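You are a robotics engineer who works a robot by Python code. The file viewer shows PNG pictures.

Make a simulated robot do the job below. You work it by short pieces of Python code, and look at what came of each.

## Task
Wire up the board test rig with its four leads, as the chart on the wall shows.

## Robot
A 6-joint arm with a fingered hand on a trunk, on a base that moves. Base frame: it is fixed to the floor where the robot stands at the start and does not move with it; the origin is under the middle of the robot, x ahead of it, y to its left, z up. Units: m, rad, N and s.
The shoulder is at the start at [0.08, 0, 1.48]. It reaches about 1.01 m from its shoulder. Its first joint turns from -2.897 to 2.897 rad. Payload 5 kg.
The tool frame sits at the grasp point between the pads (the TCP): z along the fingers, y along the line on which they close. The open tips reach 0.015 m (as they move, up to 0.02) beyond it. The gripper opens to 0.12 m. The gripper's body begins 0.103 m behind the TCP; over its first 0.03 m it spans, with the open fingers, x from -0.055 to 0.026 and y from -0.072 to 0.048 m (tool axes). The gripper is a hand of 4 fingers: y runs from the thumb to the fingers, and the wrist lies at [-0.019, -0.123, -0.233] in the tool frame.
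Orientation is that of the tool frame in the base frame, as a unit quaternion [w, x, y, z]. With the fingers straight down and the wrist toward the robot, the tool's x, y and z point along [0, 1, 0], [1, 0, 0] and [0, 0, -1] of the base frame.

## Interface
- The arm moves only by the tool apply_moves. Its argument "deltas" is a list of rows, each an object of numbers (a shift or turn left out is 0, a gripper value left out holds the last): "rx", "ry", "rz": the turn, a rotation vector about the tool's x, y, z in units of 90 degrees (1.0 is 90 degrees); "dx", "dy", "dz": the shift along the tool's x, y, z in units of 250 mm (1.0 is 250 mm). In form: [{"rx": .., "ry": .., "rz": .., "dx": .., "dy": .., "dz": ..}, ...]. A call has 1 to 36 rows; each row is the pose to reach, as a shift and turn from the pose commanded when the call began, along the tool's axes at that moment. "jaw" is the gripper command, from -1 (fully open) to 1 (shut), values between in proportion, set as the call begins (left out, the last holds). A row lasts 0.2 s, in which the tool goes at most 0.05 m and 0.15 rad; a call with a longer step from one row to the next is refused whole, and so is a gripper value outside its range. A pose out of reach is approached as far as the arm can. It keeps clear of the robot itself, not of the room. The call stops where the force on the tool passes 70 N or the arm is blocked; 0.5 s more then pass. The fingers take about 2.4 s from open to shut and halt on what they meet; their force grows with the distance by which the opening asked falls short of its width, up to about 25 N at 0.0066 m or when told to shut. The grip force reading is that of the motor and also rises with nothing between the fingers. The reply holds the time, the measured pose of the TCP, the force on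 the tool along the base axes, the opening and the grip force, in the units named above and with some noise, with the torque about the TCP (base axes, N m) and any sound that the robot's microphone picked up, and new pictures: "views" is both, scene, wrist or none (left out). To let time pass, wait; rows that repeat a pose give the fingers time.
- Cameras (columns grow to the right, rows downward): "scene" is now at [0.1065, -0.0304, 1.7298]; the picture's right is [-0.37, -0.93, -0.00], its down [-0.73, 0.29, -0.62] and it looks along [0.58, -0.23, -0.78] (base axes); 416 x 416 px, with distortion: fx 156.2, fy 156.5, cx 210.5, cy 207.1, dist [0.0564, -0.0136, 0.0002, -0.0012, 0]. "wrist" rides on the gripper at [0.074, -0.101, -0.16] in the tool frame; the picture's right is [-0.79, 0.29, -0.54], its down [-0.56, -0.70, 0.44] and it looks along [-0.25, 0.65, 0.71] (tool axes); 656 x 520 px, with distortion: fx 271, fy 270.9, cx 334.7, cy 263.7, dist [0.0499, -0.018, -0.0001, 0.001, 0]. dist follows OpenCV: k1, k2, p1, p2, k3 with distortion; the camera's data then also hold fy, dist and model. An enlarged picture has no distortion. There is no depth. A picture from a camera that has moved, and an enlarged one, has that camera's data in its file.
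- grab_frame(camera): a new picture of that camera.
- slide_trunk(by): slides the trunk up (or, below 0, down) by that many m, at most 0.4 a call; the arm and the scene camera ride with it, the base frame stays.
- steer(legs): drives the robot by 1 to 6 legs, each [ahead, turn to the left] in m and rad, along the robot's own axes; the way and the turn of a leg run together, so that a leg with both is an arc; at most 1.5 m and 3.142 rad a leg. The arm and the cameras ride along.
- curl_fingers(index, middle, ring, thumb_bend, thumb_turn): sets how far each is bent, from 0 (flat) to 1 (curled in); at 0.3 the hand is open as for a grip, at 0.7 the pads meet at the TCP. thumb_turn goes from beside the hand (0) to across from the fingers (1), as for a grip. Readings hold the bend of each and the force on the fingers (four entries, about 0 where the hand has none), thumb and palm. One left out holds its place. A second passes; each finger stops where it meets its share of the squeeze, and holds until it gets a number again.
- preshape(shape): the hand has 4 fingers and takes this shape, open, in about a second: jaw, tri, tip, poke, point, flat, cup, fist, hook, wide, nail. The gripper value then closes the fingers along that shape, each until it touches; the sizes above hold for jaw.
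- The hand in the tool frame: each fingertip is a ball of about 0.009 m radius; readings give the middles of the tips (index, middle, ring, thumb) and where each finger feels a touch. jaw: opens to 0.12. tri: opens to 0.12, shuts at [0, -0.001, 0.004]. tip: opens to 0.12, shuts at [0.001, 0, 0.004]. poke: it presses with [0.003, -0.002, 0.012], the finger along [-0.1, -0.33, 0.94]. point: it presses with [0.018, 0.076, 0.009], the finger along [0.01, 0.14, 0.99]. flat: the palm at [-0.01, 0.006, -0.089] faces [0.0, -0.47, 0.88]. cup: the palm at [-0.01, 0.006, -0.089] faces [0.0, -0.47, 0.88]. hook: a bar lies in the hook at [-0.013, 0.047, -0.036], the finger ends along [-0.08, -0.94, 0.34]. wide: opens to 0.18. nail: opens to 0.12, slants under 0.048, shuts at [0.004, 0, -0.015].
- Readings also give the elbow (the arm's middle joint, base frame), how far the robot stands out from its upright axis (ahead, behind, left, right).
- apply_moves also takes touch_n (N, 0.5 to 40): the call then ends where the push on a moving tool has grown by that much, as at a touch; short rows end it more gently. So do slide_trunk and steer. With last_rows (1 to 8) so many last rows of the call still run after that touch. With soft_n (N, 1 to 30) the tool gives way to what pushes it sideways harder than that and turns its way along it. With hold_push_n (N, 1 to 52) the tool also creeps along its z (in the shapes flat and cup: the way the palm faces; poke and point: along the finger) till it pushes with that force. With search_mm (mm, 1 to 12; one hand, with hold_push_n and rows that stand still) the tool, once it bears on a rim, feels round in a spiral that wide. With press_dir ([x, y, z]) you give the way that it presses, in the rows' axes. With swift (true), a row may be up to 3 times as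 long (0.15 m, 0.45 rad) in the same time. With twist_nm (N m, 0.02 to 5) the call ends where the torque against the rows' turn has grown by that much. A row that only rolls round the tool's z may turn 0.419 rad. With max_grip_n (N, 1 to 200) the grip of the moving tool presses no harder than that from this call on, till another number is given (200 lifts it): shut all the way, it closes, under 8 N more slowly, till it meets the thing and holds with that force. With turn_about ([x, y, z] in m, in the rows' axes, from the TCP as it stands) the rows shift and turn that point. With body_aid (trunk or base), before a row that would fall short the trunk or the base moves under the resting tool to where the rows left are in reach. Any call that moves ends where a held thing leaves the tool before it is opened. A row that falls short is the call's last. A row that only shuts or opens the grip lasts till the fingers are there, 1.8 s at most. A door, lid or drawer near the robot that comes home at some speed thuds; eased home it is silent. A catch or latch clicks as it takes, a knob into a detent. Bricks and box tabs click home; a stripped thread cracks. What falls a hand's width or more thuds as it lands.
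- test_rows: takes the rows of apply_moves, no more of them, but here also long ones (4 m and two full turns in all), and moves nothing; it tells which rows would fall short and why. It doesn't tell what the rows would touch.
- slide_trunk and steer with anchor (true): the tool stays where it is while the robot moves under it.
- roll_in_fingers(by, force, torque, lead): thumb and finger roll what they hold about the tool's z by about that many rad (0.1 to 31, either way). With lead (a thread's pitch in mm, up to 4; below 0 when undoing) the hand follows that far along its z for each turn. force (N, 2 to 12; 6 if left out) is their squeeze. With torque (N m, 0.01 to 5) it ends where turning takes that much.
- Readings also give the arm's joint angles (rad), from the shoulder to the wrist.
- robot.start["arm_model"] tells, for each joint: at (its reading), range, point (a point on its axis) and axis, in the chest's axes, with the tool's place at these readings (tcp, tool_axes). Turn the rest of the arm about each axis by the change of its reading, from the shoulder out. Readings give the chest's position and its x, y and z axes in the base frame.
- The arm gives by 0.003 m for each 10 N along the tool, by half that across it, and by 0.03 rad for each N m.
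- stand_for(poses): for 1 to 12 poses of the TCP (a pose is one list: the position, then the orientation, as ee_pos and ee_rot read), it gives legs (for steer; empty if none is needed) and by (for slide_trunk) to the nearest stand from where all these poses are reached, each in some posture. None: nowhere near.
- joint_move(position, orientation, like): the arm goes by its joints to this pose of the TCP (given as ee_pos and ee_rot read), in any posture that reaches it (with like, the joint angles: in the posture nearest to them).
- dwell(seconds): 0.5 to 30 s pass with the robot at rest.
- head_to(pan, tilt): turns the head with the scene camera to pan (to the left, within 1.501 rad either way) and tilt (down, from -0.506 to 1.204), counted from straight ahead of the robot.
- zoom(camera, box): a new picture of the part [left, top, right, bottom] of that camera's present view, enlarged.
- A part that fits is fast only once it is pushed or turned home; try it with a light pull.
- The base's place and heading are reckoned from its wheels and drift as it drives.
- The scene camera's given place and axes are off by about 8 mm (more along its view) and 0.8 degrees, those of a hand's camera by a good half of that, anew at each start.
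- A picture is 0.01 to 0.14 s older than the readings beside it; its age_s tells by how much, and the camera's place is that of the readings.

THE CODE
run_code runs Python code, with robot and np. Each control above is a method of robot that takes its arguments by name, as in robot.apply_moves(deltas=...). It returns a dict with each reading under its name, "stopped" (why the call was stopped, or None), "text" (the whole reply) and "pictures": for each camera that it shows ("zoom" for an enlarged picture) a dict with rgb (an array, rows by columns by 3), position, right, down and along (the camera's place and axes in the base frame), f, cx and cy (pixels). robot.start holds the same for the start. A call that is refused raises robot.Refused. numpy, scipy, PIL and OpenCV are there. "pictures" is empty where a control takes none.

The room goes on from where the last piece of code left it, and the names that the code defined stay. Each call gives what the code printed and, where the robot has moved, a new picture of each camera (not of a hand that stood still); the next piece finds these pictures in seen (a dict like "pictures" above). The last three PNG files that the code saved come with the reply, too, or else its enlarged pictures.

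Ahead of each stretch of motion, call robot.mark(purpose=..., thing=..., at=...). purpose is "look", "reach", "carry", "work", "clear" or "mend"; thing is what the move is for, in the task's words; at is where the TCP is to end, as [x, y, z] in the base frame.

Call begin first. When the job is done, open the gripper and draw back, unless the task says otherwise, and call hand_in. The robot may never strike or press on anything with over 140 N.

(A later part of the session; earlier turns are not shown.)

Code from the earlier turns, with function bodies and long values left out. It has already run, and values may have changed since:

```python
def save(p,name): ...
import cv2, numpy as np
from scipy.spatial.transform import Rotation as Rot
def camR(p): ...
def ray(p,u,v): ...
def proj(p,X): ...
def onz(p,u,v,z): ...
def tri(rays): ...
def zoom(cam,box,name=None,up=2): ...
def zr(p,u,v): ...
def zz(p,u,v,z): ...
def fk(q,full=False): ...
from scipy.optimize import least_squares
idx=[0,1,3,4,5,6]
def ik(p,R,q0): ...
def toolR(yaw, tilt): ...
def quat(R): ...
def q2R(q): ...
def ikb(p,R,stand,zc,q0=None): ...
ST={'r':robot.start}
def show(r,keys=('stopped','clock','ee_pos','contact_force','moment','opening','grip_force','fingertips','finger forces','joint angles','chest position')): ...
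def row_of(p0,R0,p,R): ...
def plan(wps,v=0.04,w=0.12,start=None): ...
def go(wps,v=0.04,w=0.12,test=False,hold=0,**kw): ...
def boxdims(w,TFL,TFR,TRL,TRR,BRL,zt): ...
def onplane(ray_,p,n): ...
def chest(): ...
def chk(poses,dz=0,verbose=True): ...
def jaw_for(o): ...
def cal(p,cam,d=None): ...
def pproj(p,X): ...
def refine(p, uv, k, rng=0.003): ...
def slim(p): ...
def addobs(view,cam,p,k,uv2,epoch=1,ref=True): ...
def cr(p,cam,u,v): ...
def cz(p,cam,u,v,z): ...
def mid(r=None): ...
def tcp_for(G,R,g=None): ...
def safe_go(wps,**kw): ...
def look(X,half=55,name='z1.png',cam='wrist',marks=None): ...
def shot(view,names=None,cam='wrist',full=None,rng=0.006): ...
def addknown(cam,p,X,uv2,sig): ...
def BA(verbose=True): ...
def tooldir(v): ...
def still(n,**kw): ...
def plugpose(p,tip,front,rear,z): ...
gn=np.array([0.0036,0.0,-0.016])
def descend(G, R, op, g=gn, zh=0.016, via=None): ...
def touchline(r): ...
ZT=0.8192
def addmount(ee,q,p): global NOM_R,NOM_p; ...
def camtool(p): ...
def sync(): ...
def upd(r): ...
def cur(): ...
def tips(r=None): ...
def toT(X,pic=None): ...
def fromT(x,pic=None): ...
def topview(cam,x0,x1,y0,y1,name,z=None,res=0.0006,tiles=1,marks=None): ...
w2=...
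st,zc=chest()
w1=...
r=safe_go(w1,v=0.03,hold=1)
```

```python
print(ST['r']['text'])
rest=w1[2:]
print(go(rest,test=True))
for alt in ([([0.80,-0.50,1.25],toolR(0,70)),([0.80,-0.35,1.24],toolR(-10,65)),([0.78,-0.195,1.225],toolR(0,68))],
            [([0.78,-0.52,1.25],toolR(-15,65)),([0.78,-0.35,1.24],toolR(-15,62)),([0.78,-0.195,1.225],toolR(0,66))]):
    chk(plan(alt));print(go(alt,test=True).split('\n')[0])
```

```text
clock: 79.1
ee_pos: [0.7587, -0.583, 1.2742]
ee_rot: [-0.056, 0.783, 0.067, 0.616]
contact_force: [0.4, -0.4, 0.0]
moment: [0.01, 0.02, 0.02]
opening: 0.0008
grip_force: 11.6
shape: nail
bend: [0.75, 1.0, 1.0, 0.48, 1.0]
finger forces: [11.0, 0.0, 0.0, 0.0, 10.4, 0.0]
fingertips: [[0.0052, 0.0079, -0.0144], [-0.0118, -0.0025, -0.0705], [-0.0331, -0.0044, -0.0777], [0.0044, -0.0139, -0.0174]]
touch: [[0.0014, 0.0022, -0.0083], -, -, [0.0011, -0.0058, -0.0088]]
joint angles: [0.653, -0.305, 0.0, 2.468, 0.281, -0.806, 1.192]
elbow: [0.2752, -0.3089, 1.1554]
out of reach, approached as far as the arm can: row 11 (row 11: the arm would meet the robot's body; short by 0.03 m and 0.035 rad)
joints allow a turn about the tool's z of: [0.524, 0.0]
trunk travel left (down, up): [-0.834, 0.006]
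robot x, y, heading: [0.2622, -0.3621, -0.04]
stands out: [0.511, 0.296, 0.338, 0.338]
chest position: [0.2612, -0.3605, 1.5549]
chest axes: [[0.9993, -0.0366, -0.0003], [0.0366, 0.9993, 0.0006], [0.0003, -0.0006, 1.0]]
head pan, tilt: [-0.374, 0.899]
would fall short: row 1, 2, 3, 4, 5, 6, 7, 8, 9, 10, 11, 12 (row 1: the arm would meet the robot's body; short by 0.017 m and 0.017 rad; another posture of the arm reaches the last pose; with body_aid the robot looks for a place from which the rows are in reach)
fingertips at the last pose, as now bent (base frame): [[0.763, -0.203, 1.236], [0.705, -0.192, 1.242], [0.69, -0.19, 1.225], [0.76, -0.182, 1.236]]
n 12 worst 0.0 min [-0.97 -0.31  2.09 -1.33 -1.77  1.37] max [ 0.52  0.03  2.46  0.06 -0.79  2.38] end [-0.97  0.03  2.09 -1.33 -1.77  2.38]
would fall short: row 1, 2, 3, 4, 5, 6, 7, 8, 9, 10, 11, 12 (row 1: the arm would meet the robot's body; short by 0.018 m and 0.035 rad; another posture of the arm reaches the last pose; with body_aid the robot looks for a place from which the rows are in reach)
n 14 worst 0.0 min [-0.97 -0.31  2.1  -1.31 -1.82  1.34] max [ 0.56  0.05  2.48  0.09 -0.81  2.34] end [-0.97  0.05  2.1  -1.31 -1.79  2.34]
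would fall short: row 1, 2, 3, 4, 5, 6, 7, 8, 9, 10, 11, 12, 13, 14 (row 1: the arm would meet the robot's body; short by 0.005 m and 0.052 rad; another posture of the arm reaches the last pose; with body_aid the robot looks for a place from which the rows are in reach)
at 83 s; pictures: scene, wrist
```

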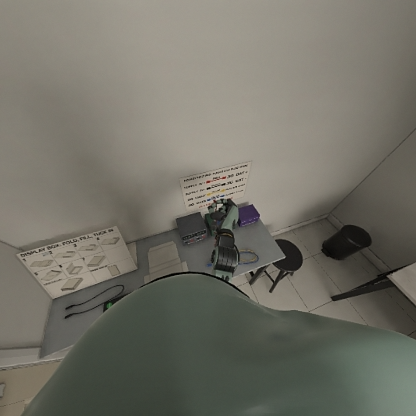

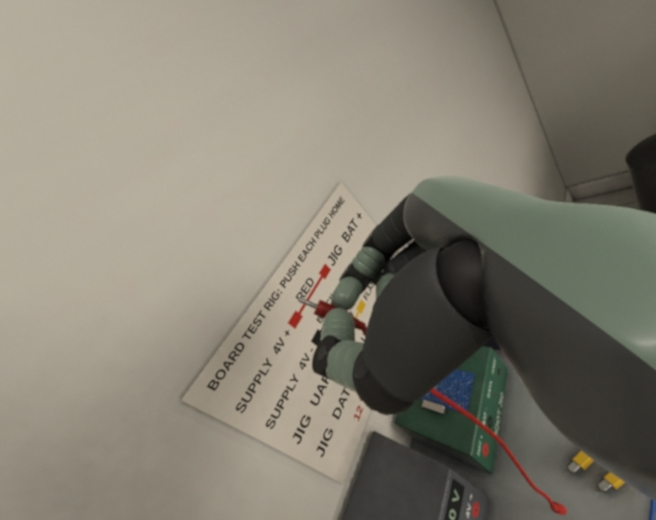

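```python
LO=np.array([-2.8,-0.17,0.15,-2.8,-1.96,-2.95]);HI=np.array([2.8,2.1,2.52,2.8,1.96,2.95])
def relax(poses,wo=0.03,ws=0.02,passes=3):
    st,zc=chest();Rb=Rot.from_euler('z',st[2]).as_matrix();o=np.array([st[0],st[1],zc])
    q0=np.array(ST['r']['joint angles'])[idx];Q=[];qp=q0
    def solve(p,R,qa,qb,k,wo_):
        def f(x):
            q=np.zeros(7);q[idx]=x;pp,RR=fk(q)
            return np.r_[pp-Rb.T@(p-o),wo_*Rot.from_matrix(RR.T@Rb.T@R).as_rotvec(),ws*(x-qa),ws*(x-qb)]
        lo=np.minimum(LO,q0+0.04*(k+1));hi=np.maximum(HI,q0-0.04*(k+1))
        return least_squares(f,np.clip(qa,lo+1e-4,hi-1e-4),bounds=(lo,hi)).x
    for k,(p,R) in enumerate(poses): qp=solve(p,R,qp,qp,k,wo*2);Q.append(qp)
    for it in range(passes):
        for k in list(range(len(Q)))[::-1 if it%2==0 else 1]:
            last=k==len(Q)-1
            Q[k]=solve(*poses[k],Q[k-1] if k else q0,Q[k] if last else Q[k+1],k,wo*(10 if last else 1))
    out=[]
    for x,(p,R) in zip(Q,poses):
        q=np.zeros(7);q[idx]=x;pp,RR=fk(q);out.append((p,Rb@RR))
    return out,np.array(Q)
def densify(poses,v=0.045,w=0.14):
    out=[];pp,Rp=cur()
    for p,R in poses:
        rv=Rot.from_matrix(Rp.T@R).as_rotvec();n=int(np.ceil(max(np.linalg.norm(p-pp)/v,np.linalg.norm(rv)/w,1e-6)))
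        for i in range(1,n+1): out.append((pp+(p-pp)*i/n,Rp@Rot.from_rotvec(rv*i/n).as_matrix()))
        pp,Rp=p,R
    return out
def testp(poses):
    p0,R0=cur();k=max(1,int(np.ceil(len(poses)/36)));ps=poses[::-1][::k][::-1]
    return robot.test_rows(deltas=[row_of(p0,R0,*x) for x in ps])['text'].split('\n')[0]
def runp(poses,check=True,**kw):
    if check:
        t=testp(poses)
        if 'every row is in reach' not in t: raise RuntimeError(t)
    while poses:
        p0,R0=cur();ch=poses[:36];poses=poses[36:]
        r=upd(robot.apply_moves(deltas=[row_of(p0,R0,*x) for x in ch],**kw))
        if r['stopped']: print('STOPPED',r['stopped']);break
        if 'out of reach' in r['text']: print('SHORT',[l for l in r['text'].split('\n') if 'out of reach' in l]);break
    return r
def safe_go(wps,v=0.04,w=0.12,hold=0,**kw):
    poses=plan(wps,v,w);return runp(poses+[poses[-1]]*hold,**kw)
wp=[([0.785,-0.55,1.26],toolR(-15,65)),([0.785,-0.42,1.25],toolR(-20,62)),([0.78,-0.30,1.24],toolR(-12,62)),([0.775,-0.195,1.222],toolR(-2,64))]
ps,Q=relax(plan(wp,0.03));ps=densify(ps);print(Q.round(2),len(ps));print(testp(ps))
ps2=plan(w2,0.03,start=ps[-1]);print(testp(ps+ps2))
```

```text
[[ 0.57 -0.26  2.5   0.1  -0.94  1.33]
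 [ 0.47 -0.22  2.51 -0.1  -1.05  1.46]
 [ 0.33 -0.18  2.51 -0.31 -1.18  1.59]
 [ 0.19 -0.17  2.5  -0.53 -1.26  1.73]
 [ 0.04 -0.14  2.47 -0.73 -1.36  1.85]
 [-0.11 -0.13  2.45 -0.89 -1.47  1.95]
 [-0.24 -0.1   2.42 -1.01 -1.56  2.02]
 [-0.35 -0.07  2.38 -1.11 -1.65  2.07]
 [-0.45 -0.04  2.34 -1.18 -1.72  2.11]
 [-0.53 -0.02  2.31 -1.23 -1.77  2.14]
 [-0.61 -0.    2.28 -1.26 -1.81  2.16]
 [-0.68  0.01  2.26 -1.28 -1.83  2.18]
 [-0.74  0.02  2.23 -1.3  -1.85  2.2 ]
 [-0.81  0.03  2.2  -1.31 -1.86  2.23]
 [-0.86  0.04  2.17 -1.31 -1.86  2.25]
 [-0.92  0.06  2.14 -1.31 -1.86  2.28]
 [-0.96  0.06  2.11 -1.31 -1.85  2.31]
 [-0.98  0.07  2.09 -1.32 -1.84  2.32]] 18
every row is in reach
every row is in reach
at 83 s; pictures: scene, wrist
```

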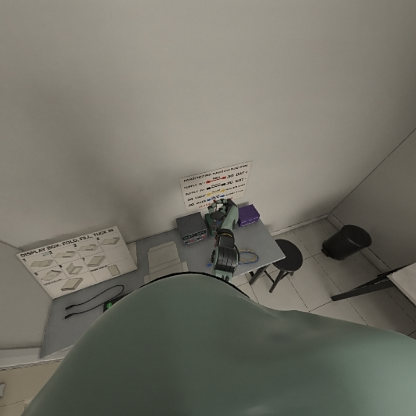

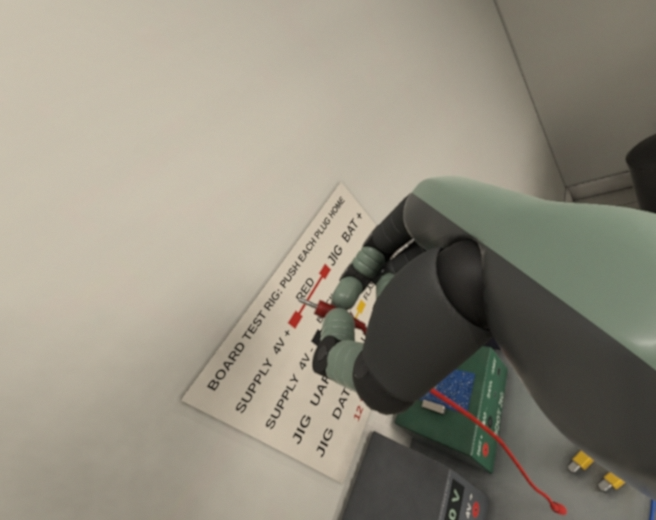

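```python
r=runp(ps+[ps[-1]]*2+ps2);show(r,('stopped','ee_pos','opening','contact_force','finger forces'));print(touchline(r))
shot('w9',names=['12+','4-','4+','B+'],rng=0.006)
tv=topview('scene',0.55,0.95,-0.75,-0.1,'z1.png',res=0.0006,tiles=2)
wJ=look(tips()[[0,3]].mean(0),60,'z2.png')
```

```text
STOPPED stopped in row 5: the held thing left the tool; the commanded pose is now the measured one
stopped : stopped in row 5: the held thing left the tool; the commanded pose is now the measured one
ee_pos : [0.7779, -0.5686, 1.2665]
opening : 0.0
contact_force : [0.5, -0.4, -0.6]
finger forces : [0.0, 0.0, 0.0, 0.0, 0.0, 0.0]
['heard: thud']
w9 {'4+': (0.83, 0.0035, [-3.4, -8.4]), 'B+': (0.86, 0.0028, [-2.7, -0.9])}
at 90 s; pictures: scene, wrist, z1.png, z2.png
```

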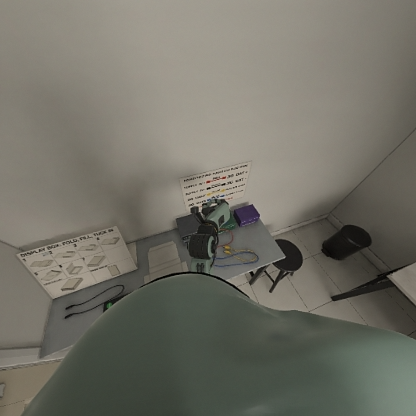

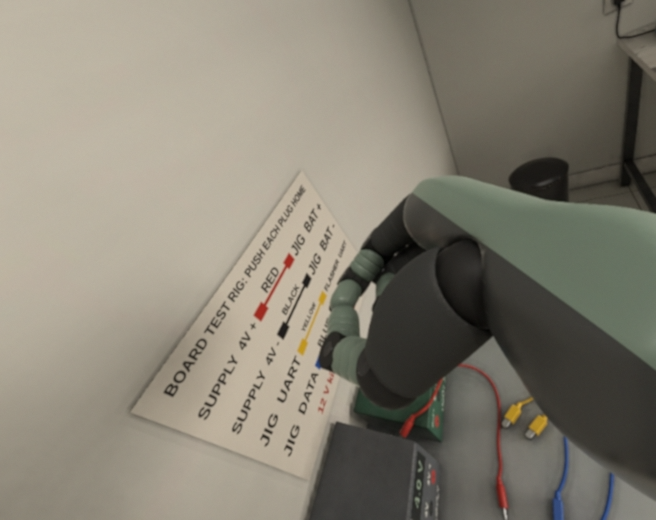

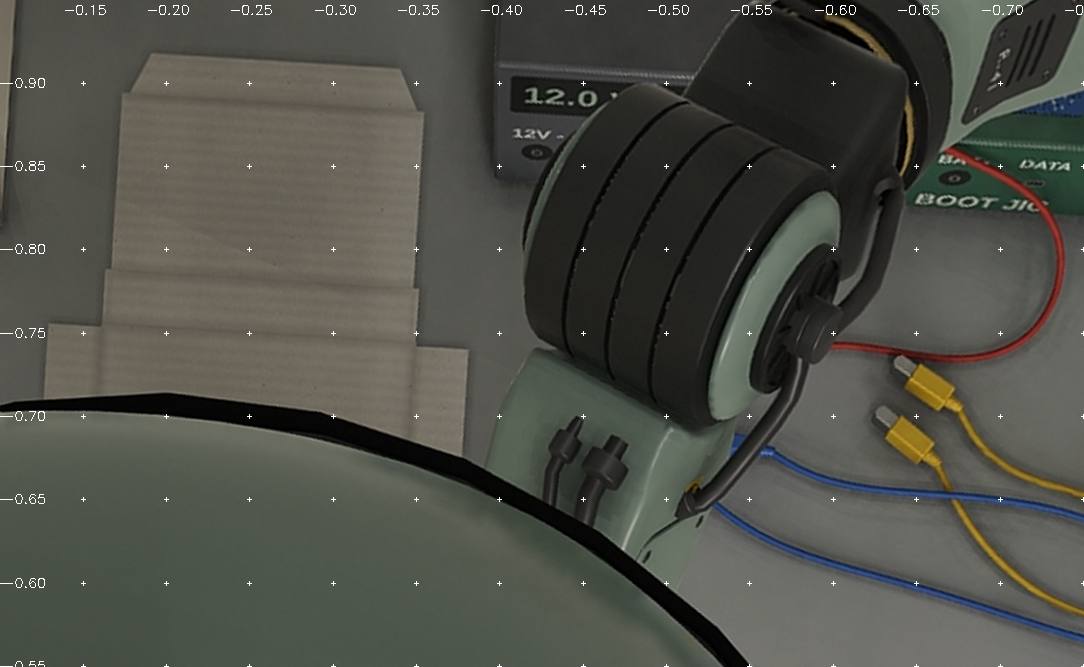

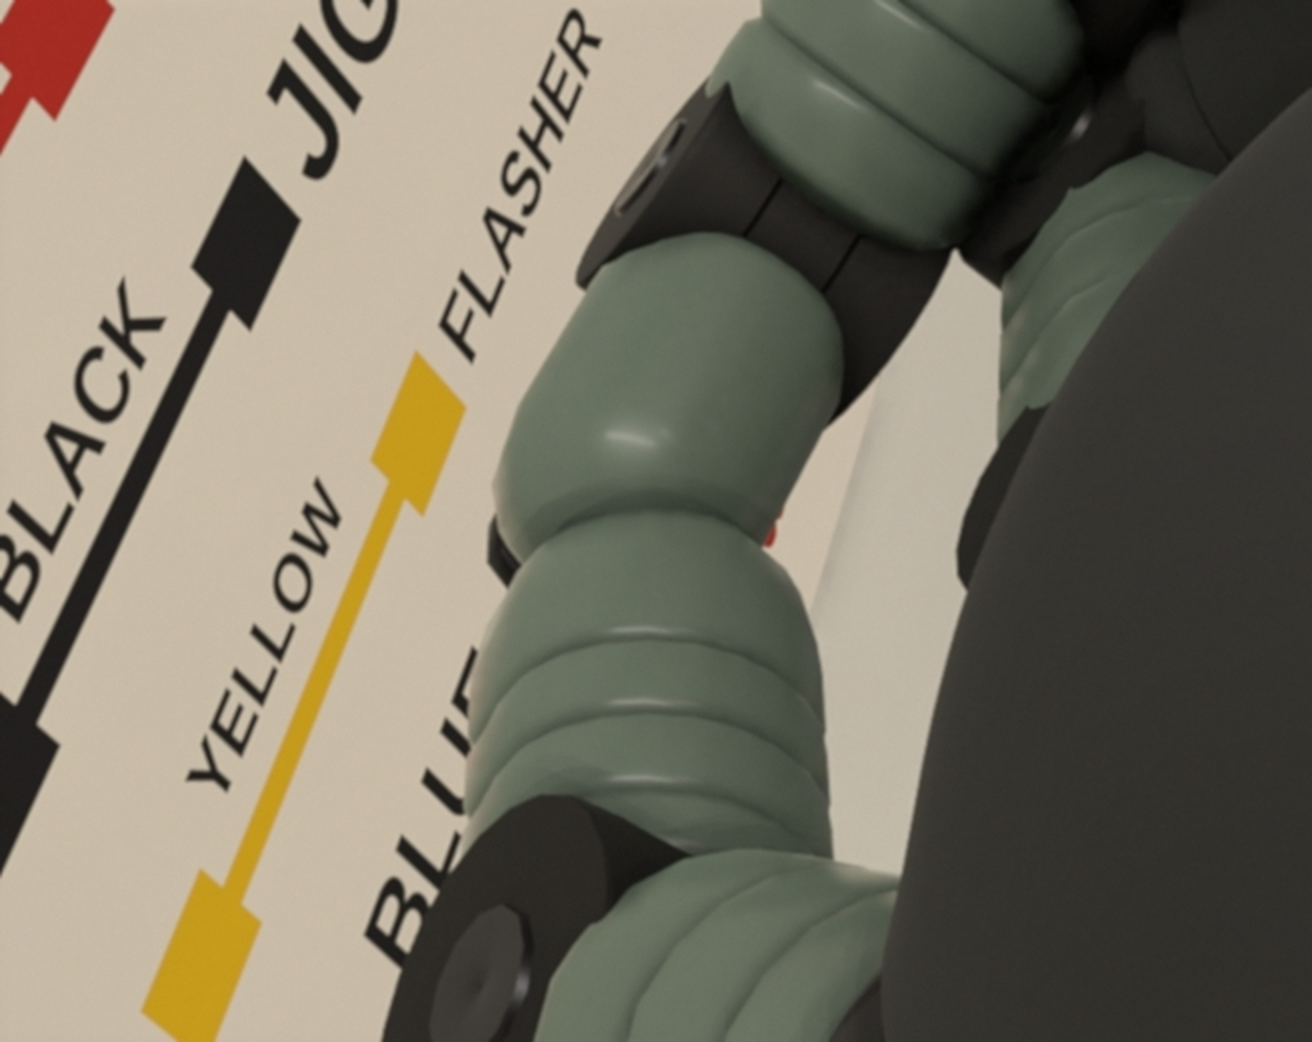

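```python
wK=zoom('wrist',[350,345,570,520],'z1.png')
wL=zoom('wrist',[440,400,600,520],'z2.png')
print(cz(wK,'wrist',912,880,ZT+0.005))
```

```text
[ 0.7433 -0.5458  0.8242]
at 92 s; pictures: z1.png, z2.png
```

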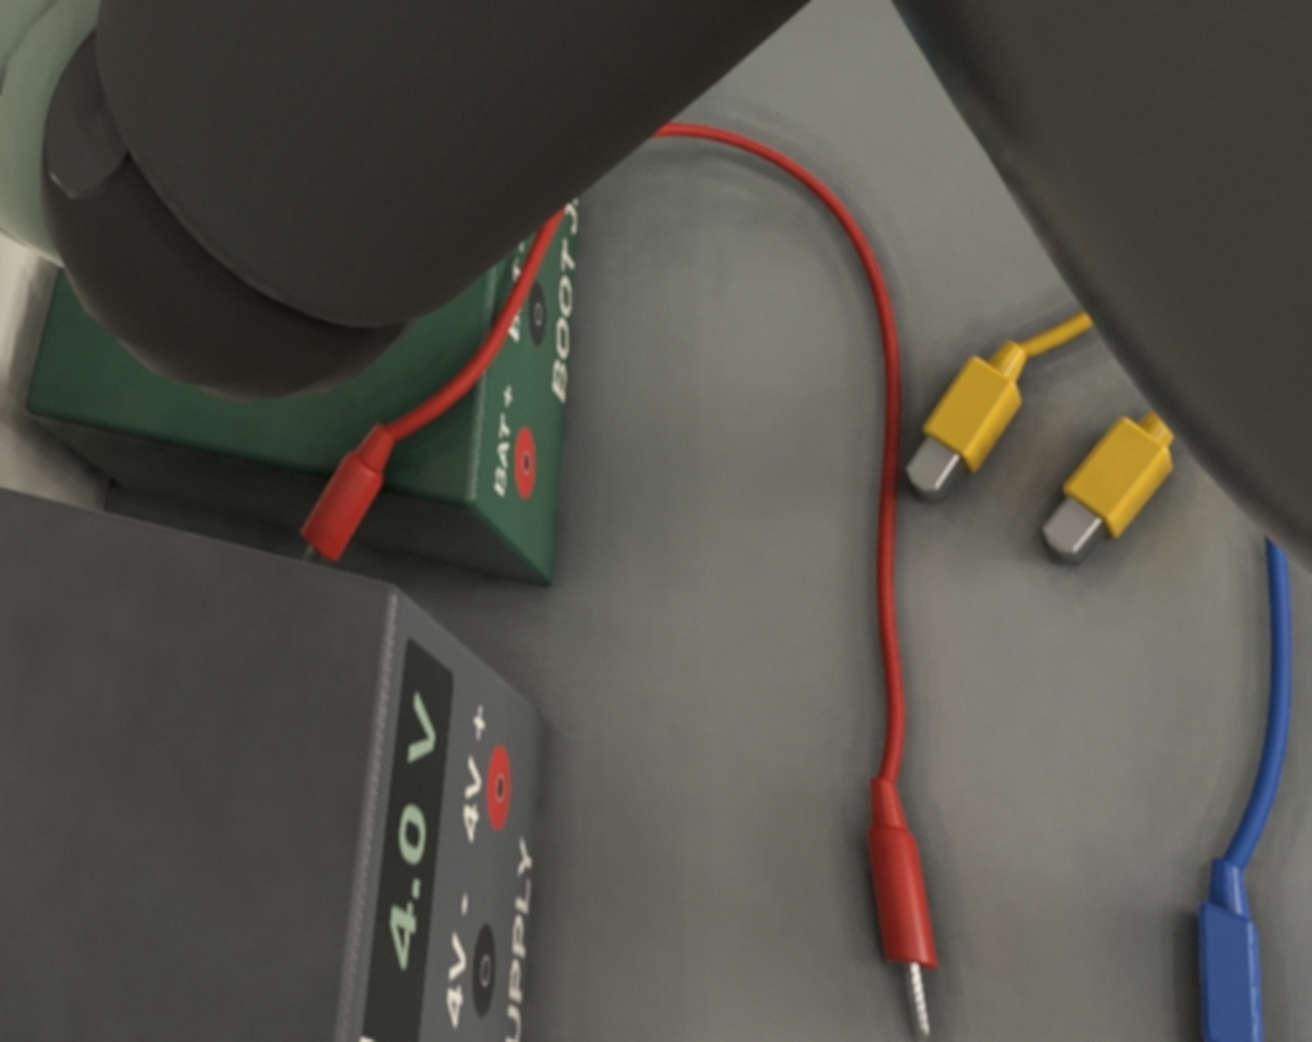

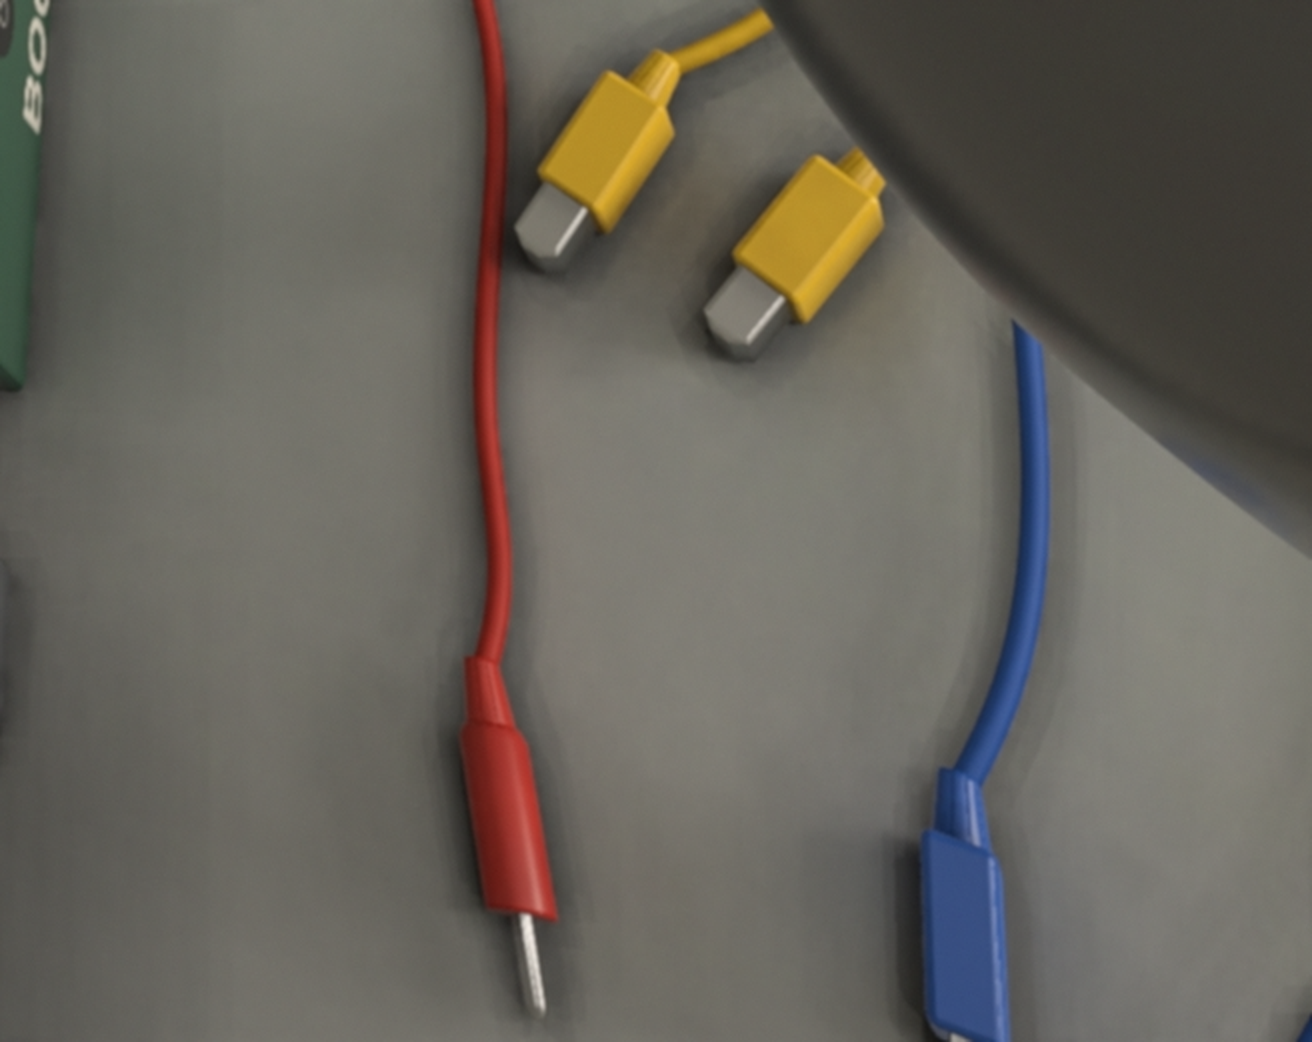

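```python
BA()
T,F,a,yaw=plugpose(wL,(542,1014),(521,911),(490,725),ZT+0.0053)
print('b1',cz(wL,'wrist',960,940,ZT+0.015))
Gr=F-a*0.0155;Rg=toolR(yaw,11)
wp=[([0.76,-0.60,1.12],toolR(30,42)),(tcp_for([Gr[0]-0.01,Gr[1]-0.015,0.96],toolR(75,18),gn),toolR(75,18)),(tcp_for([Gr[0],Gr[1],0.885],Rg,gn),Rg)]
ps,Q=relax(plan(wp,0.04));ps[-1]=wp[-1];ps=densify(ps);print(Q.round(2),len(ps));print(testp(ps))
print(testp(ps+[(tcp_for([Gr[0],Gr[1],0.828],Rg,gn),Rg)]))
```

```text
rms 0.19 wrist [ 0.0004  0.0035  0.0035  0.0016 -0.0031 -0.0065] sd [0.0006 0.0004 0.0009 0.0008 0.0011 0.0012] 
scene [ 0.0005  0.0036 -0.0033 -0.0098 -0.0059  0.005 ] base [ 0.0022  0.0069 -0.0034] jit [0.0006 0.0005 0.0005 0.0009 0.0011 0.0005] known [-1.  -0.4  0.4 -1.   0.  -1.6 -0.   0.1]
12+ [ 0.8388 -0.4587  0.8562] [0.0009 0.0007 0.0014]
4+ [ 0.8336 -0.5407  0.8562] [0.0009 0.0007 0.0014]
4- [ 0.8359 -0.5027  0.8562] [0.0009 0.0007 0.0014]
B+ [ 0.8287 -0.6198  0.8562] [0.0007 0.0006 0.0012]
B- [ 0.8258 -0.6619  0.8562] [0.0007 0.0006 0.0012]
DATA [ 0.8229 -0.7081  0.8562] [0.0007 0.0006 0.0012]
FU [ 0.8144 -0.8383  0.8565] [0.0006 0.0005 0.0009]
PC [ 0.8113 -0.8864  0.8565] [0.0006 0.0005 0.0009]
PH [ 0.8082 -0.9346  0.8565] [0.0005 0.0005 0.0009]
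UART [ 0.8202 -0.7501  0.8562] [0.0007 0.0006 0.0012]
bad []
tip [ 0.7436 -0.5163  0.8245] front [ 0.7453 -0.5295  0.8245] rear [ 0.7473 -0.5554  0.8245] yaw 95.4 len 0.0134 0.0259
b1 [ 0.6819 -0.539   0.8342]
[[ 0.39 -0.17  2.5  -0.22 -1.21  1.48]
 [ 0.46 -0.17  2.46 -0.11 -1.21  1.33]
 [ 0.53 -0.17  2.42 -0.   -1.2   1.17]
 [ 0.6  -0.17  2.37  0.11 -1.18  1.  ]
 [ 0.66 -0.16  2.31  0.21 -1.19  0.83]
 [ 0.7  -0.14  2.25  0.29 -1.21  0.66]
 [ 0.74 -0.13  2.19  0.37 -1.23  0.5 ]
 [ 0.76 -0.12  2.14  0.43 -1.24  0.34]
 [ 0.77 -0.11  2.08  0.48 -1.25  0.19]
 [ 0.78 -0.11  2.02  0.51 -1.26  0.05]
 [ 0.77 -0.1   1.97  0.54 -1.27 -0.08]
 [ 0.76 -0.09  1.91  0.55 -1.28 -0.21]
 [ 0.75 -0.08  1.85  0.56 -1.28 -0.33]
 [ 0.73 -0.06  1.78  0.56 -1.28 -0.45]
 [ 0.71 -0.04  1.7   0.57 -1.26 -0.58]
 [ 0.69 -0.01  1.61  0.58 -1.24 -0.7 ]
 [ 0.68  0.01  1.54  0.59 -1.23 -0.8 ]
 [ 0.68  0.03  1.49  0.61 -1.22 -0.88]] 18
every row is in reach
every row is in reach
at 94 s; pictures: scene, wrist
```

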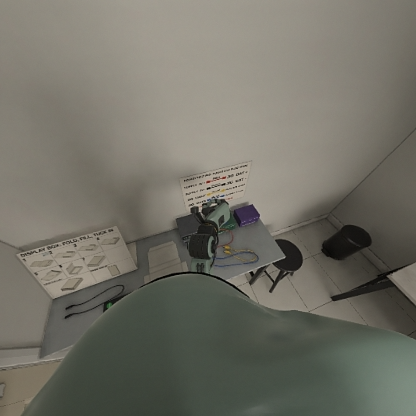

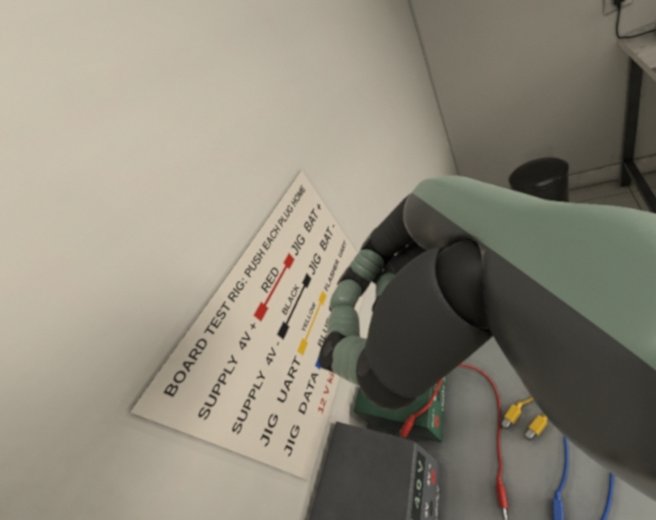

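```python
robot.mark(purpose='mend',thing='red lead, plug on the table',at=[float(Gr[0]),float(Gr[1]),0.815])
r=runp(ps,jaw=jaw_for(0.019),max_grip_n=6);show(r,('stopped','ee_pos','opening','fingertips'))
shot('w10',names=['12+','4-','4+','B+','B-'],rng=0.005);BA()
wI=look([Gr[0],Gr[1],0.83],70,'z1.png',marks=[T,F,*tips()[[0,3]]])
tv=topview('scene',0.55,0.95,-0.95,-0.3,'z2.png',res=0.0006,tiles=2)
```

```text
stopped : None
ee_pos : [0.747, -0.548, 0.8696]
opening : 0.0192
fingertips : [[0.0039, 0.0181, -0.0138], [-0.0116, -0.0036, -0.0562], [-0.0334, -0.0093, -0.0664], [0.0031, -0.0203, -0.0169]]
w10 {'12+': (0.93, 0.0014, [4.1, -4.4]), '4-': (0.96, 0.0013, [5.2, -3.0]), '4+': (0.44, 0.0047, [-22.0, -19.1]), 'B+': (-0.2, 0.0071, [45.6, 4.3]), 'B-': (-0.21, 0.0051, [-30.4, -15.1])}
rms 0.22 wrist [ 0.0002  0.0035  0.0032  0.0021 -0.0031 -0.0056] sd [0.0005 0.0003 0.0007 0.0007 0.001  0.0008] 
scene [ 0.0009  0.0037 -0.0032 -0.0093 -0.0062  0.0058] base [ 0.0014  0.0068 -0.003 ] jit [0.0006 0.0005 0.0006 0.0009 0.0013 0.0007] known [-0.8 -0.2  0.6 -0.9  0.2 -1.5  0.1  0.2]
12+ [ 0.839  -0.4587  0.8573] [0.0008 0.0004 0.0012]
4+ [ 0.8336 -0.5408  0.8573] [0.0008 0.0004 0.0012]
4- [ 0.836  -0.5028  0.8573] [0.0008 0.0004 0.0012]
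B+ [ 0.8289 -0.6198  0.857 ] [0.0006 0.0004 0.001 ]
B- [ 0.8259 -0.6619  0.857 ] [0.0007 0.0004 0.001 ]
DATA [ 0.823 -0.708  0.857] [0.0006 0.0004 0.001 ]
FU [ 0.8145 -0.8381  0.8571] [0.0005 0.0004 0.0008]
PC [ 0.8114 -0.8863  0.8571] [0.0005 0.0004 0.0008]
PH [ 0.8084 -0.9344  0.8571] [0.0005 0.0004 0.0008]
UART [ 0.8203 -0.75    0.857 ] [0.0006 0.0004 0.001 ]
bad []
at 98 s; pictures: scene, wrist, z1.png, z2.png
```

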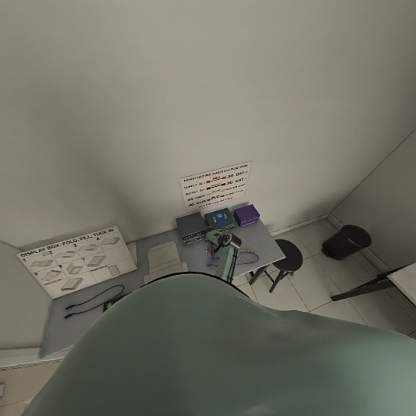

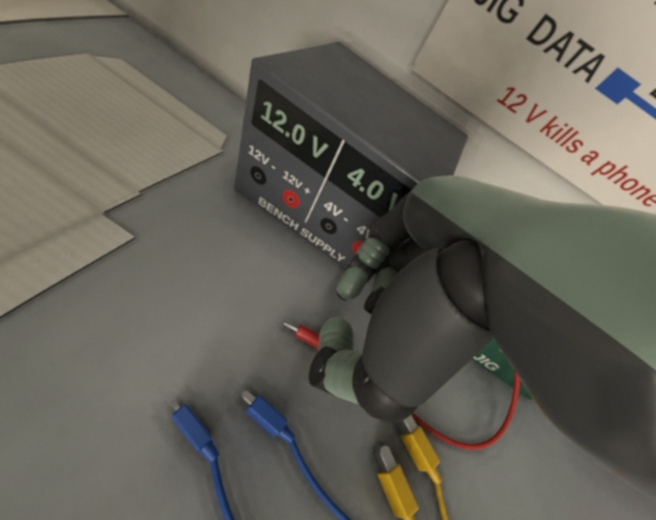

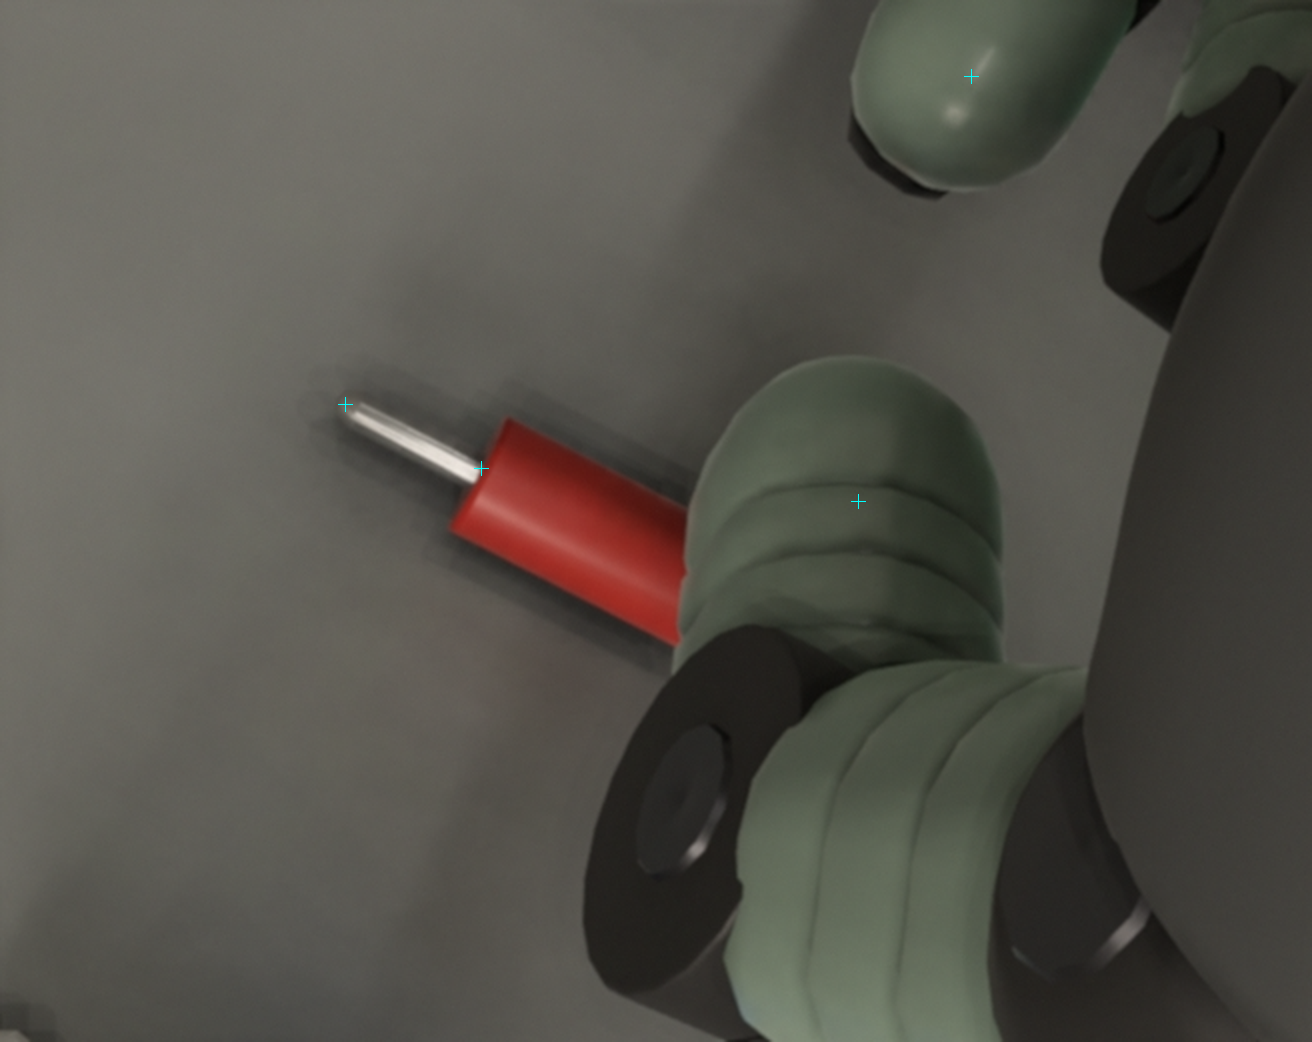

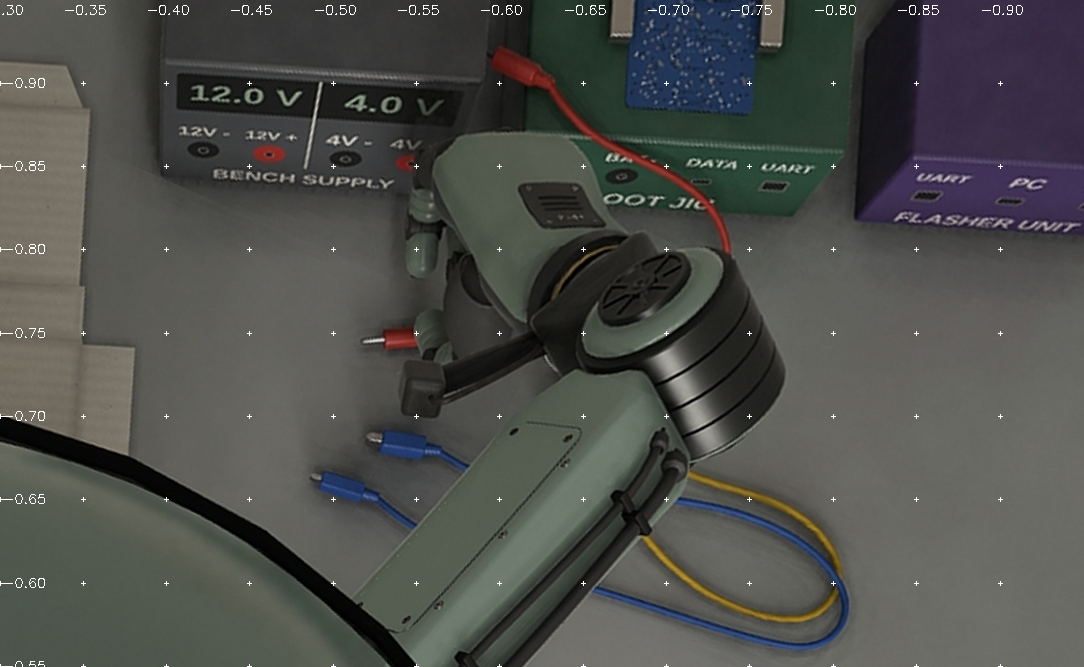

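```python
wBl=zoom('wrist',[160,375,310,495],'z1.png')
wYl=zoom('wrist',[350,405,480,510],'z2.png')
T,F,a,yaw=plugpose(wI,(343,405),(477,474),(610,546),ZT+0.0053)
yaw=95.4;a=np.array([np.cos(np.radians(yaw)),np.sin(np.radians(yaw)),0])
Gr=F-a*0.0155;Rg=toolR(yaw,11)
Pg=tcp_for([Gr[0],Gr[1],0.829],Rg,gn)
def carry_plan():
    p,R=cur()
    wp=[([0.755,-0.56,1.0],toolR(80,20)),([0.79,-0.59,1.18],toolR(40,45)),([0.805,-0.58,1.285],toolR(0,62)),([0.79,-0.45,1.27],toolR(-18,62)),([0.78,-0.30,1.24],toolR(-12,62)),([0.775,-0.195,1.222],toolR(-2,64))]
    ps,Q=relax(plan(wp,0.04));return densify(ps),Q
ps,Q=carry_plan();print(len(ps),Q.min(0).round(2),Q.max(0).round(2),testp(ps))
```

```text
tip [ 0.7434 -0.5162  0.8245] front [ 0.7446 -0.5295  0.8245] rear [ 0.7455 -0.543   0.8245] yaw 94.5 len 0.0134 0.0136
28 [-0.98 -0.06  1.56 -1.32 -1.86 -0.8 ] [ 0.79  0.07  2.51  0.65 -1.27  2.32] every row is in reach
at 98 s; pictures: scene, wrist, z1.png, z2.png
```

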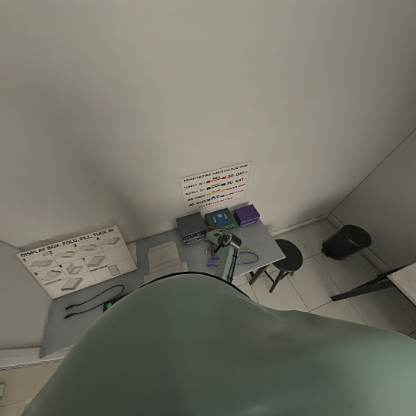

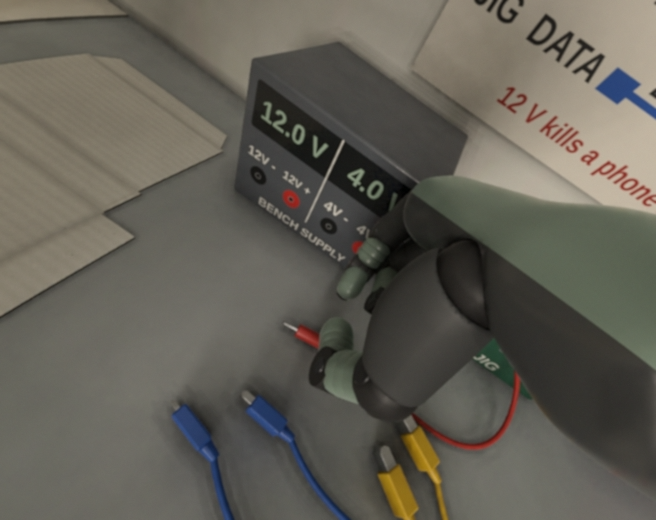

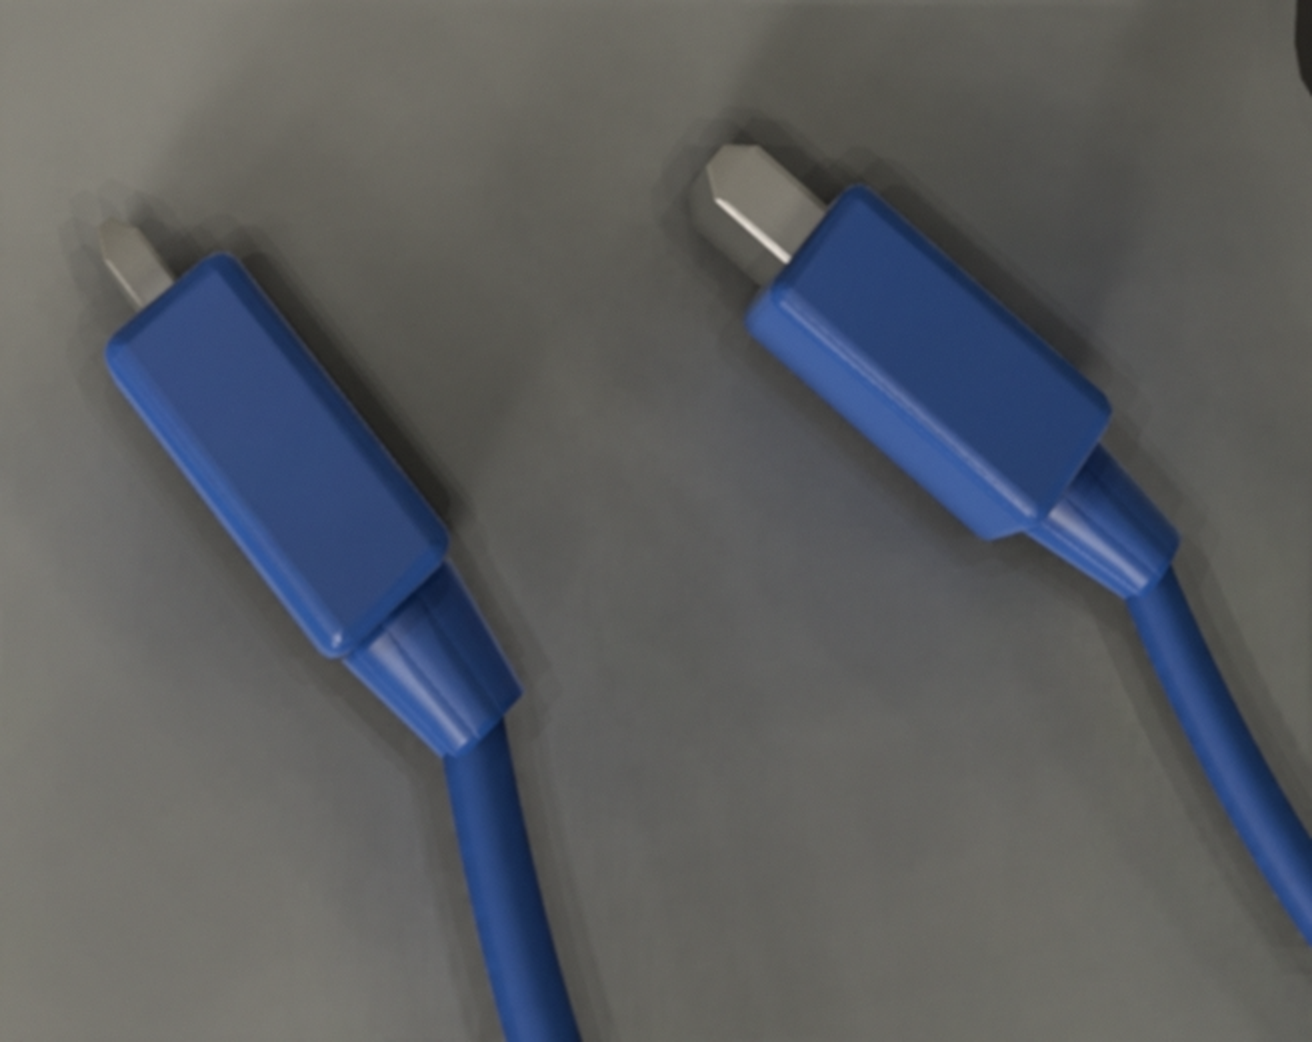

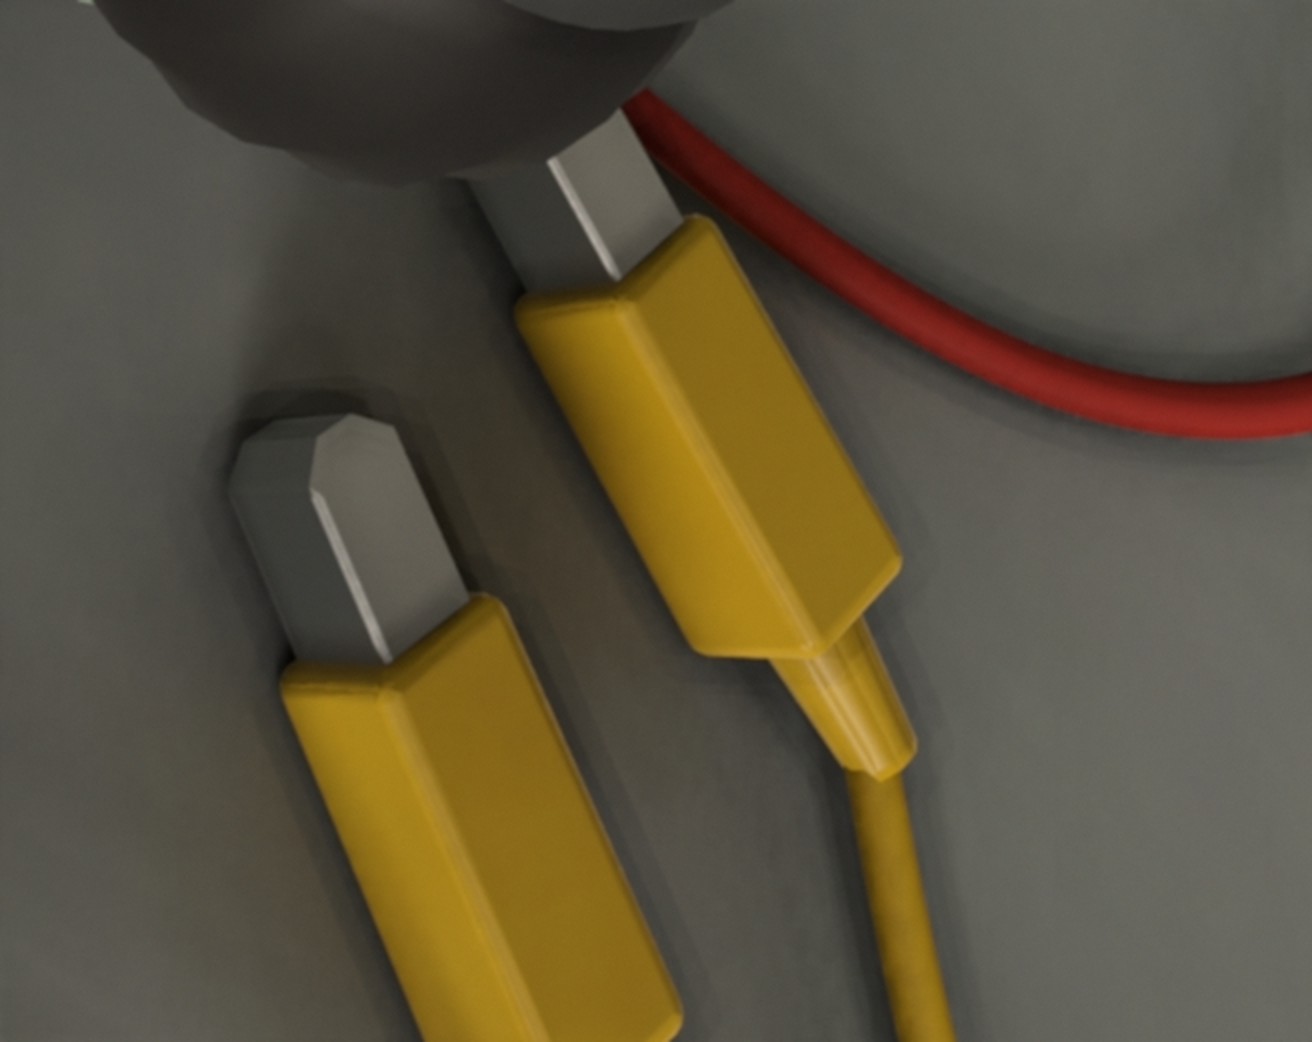

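```python
def nail_pick(G,R,g=gn,press=5,grip=6,z_surf=None):
    z=ZT if z_surf is None else z_surf
    r=safe_go([(tcp_for([G[0],G[1],z+0.035],R,g),R),(tcp_for([G[0],G[1],z+0.018],R,g),R)],v=0.014)
    r=go([(tcp_for([G[0],G[1],z+0.005],R,g),R)],v=0.0025,touch_n=2.5)
    print('touch',r['contact_force'],r['moment'],r['finger forces'],tips()[[0,3]][:,2],touchline(r))
    if tips()[[0,3]][:,2].min()>z+0.0125: print('TOO HIGH');return None
    r=still(2,hold_push_n=press,press_dir=tooldir([0,0,-1]));print('press',r['contact_force'],r['finger forces'],tips()[[0,3]][:,2])
    r=still(5,jaw=1,max_grip_n=grip,hold_push_n=press,press_dir=tooldir([0,0,-1]))
    show(r,('opening','grip_force','finger forces','fingertips','contact_force'));print(tips()[[0,3]][:,2],touchline(r));return r
r=nail_pick(Gr,Rg,g=np.array([0.0036,-0.0016,-0.016]))
wI=look(fromT([0.004,-0.002,-0.012]),60,'z1.png')
```

```text
STOPPED stopped in row 5: the force on the tool changed by as much as was asked; the commanded pose now lies on the row's line, as far along as the tool got
touch [0.0, 0.0, 0.9] [0.02, 0.0, 0.02] [0.3, 0.0, 0.0, 0.1, 0.1, 0.1] [0.8284 0.8305] []
press [0.6, 0.5, 5.2] [2.6, 0.1, 0.0, 0.0, 2.0, 0.0] [0.829 0.831]
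opening : 0.0061
grip_force : 5.8
finger forces : [6.1, 0.0, 0.1, 0.0, 5.8, 0.1]
fingertips : [[0.0053, 0.0103, -0.015], [-0.0121, -0.0042, -0.0641], [-0.0329, -0.0081, -0.0716], [0.0037, -0.0146, -0.0168]]
contact_force : [0.4, 0.0, 4.0]
[0.8289 0.8303] ['mean force: [0.34, 0.01, 4.2]', 'touch: [[0.0039, 0.0063, -0.0103], -, -, [0.0014, -0.0066, -0.0111]]']
at 104 s; pictures: scene, wrist, z1.png
```

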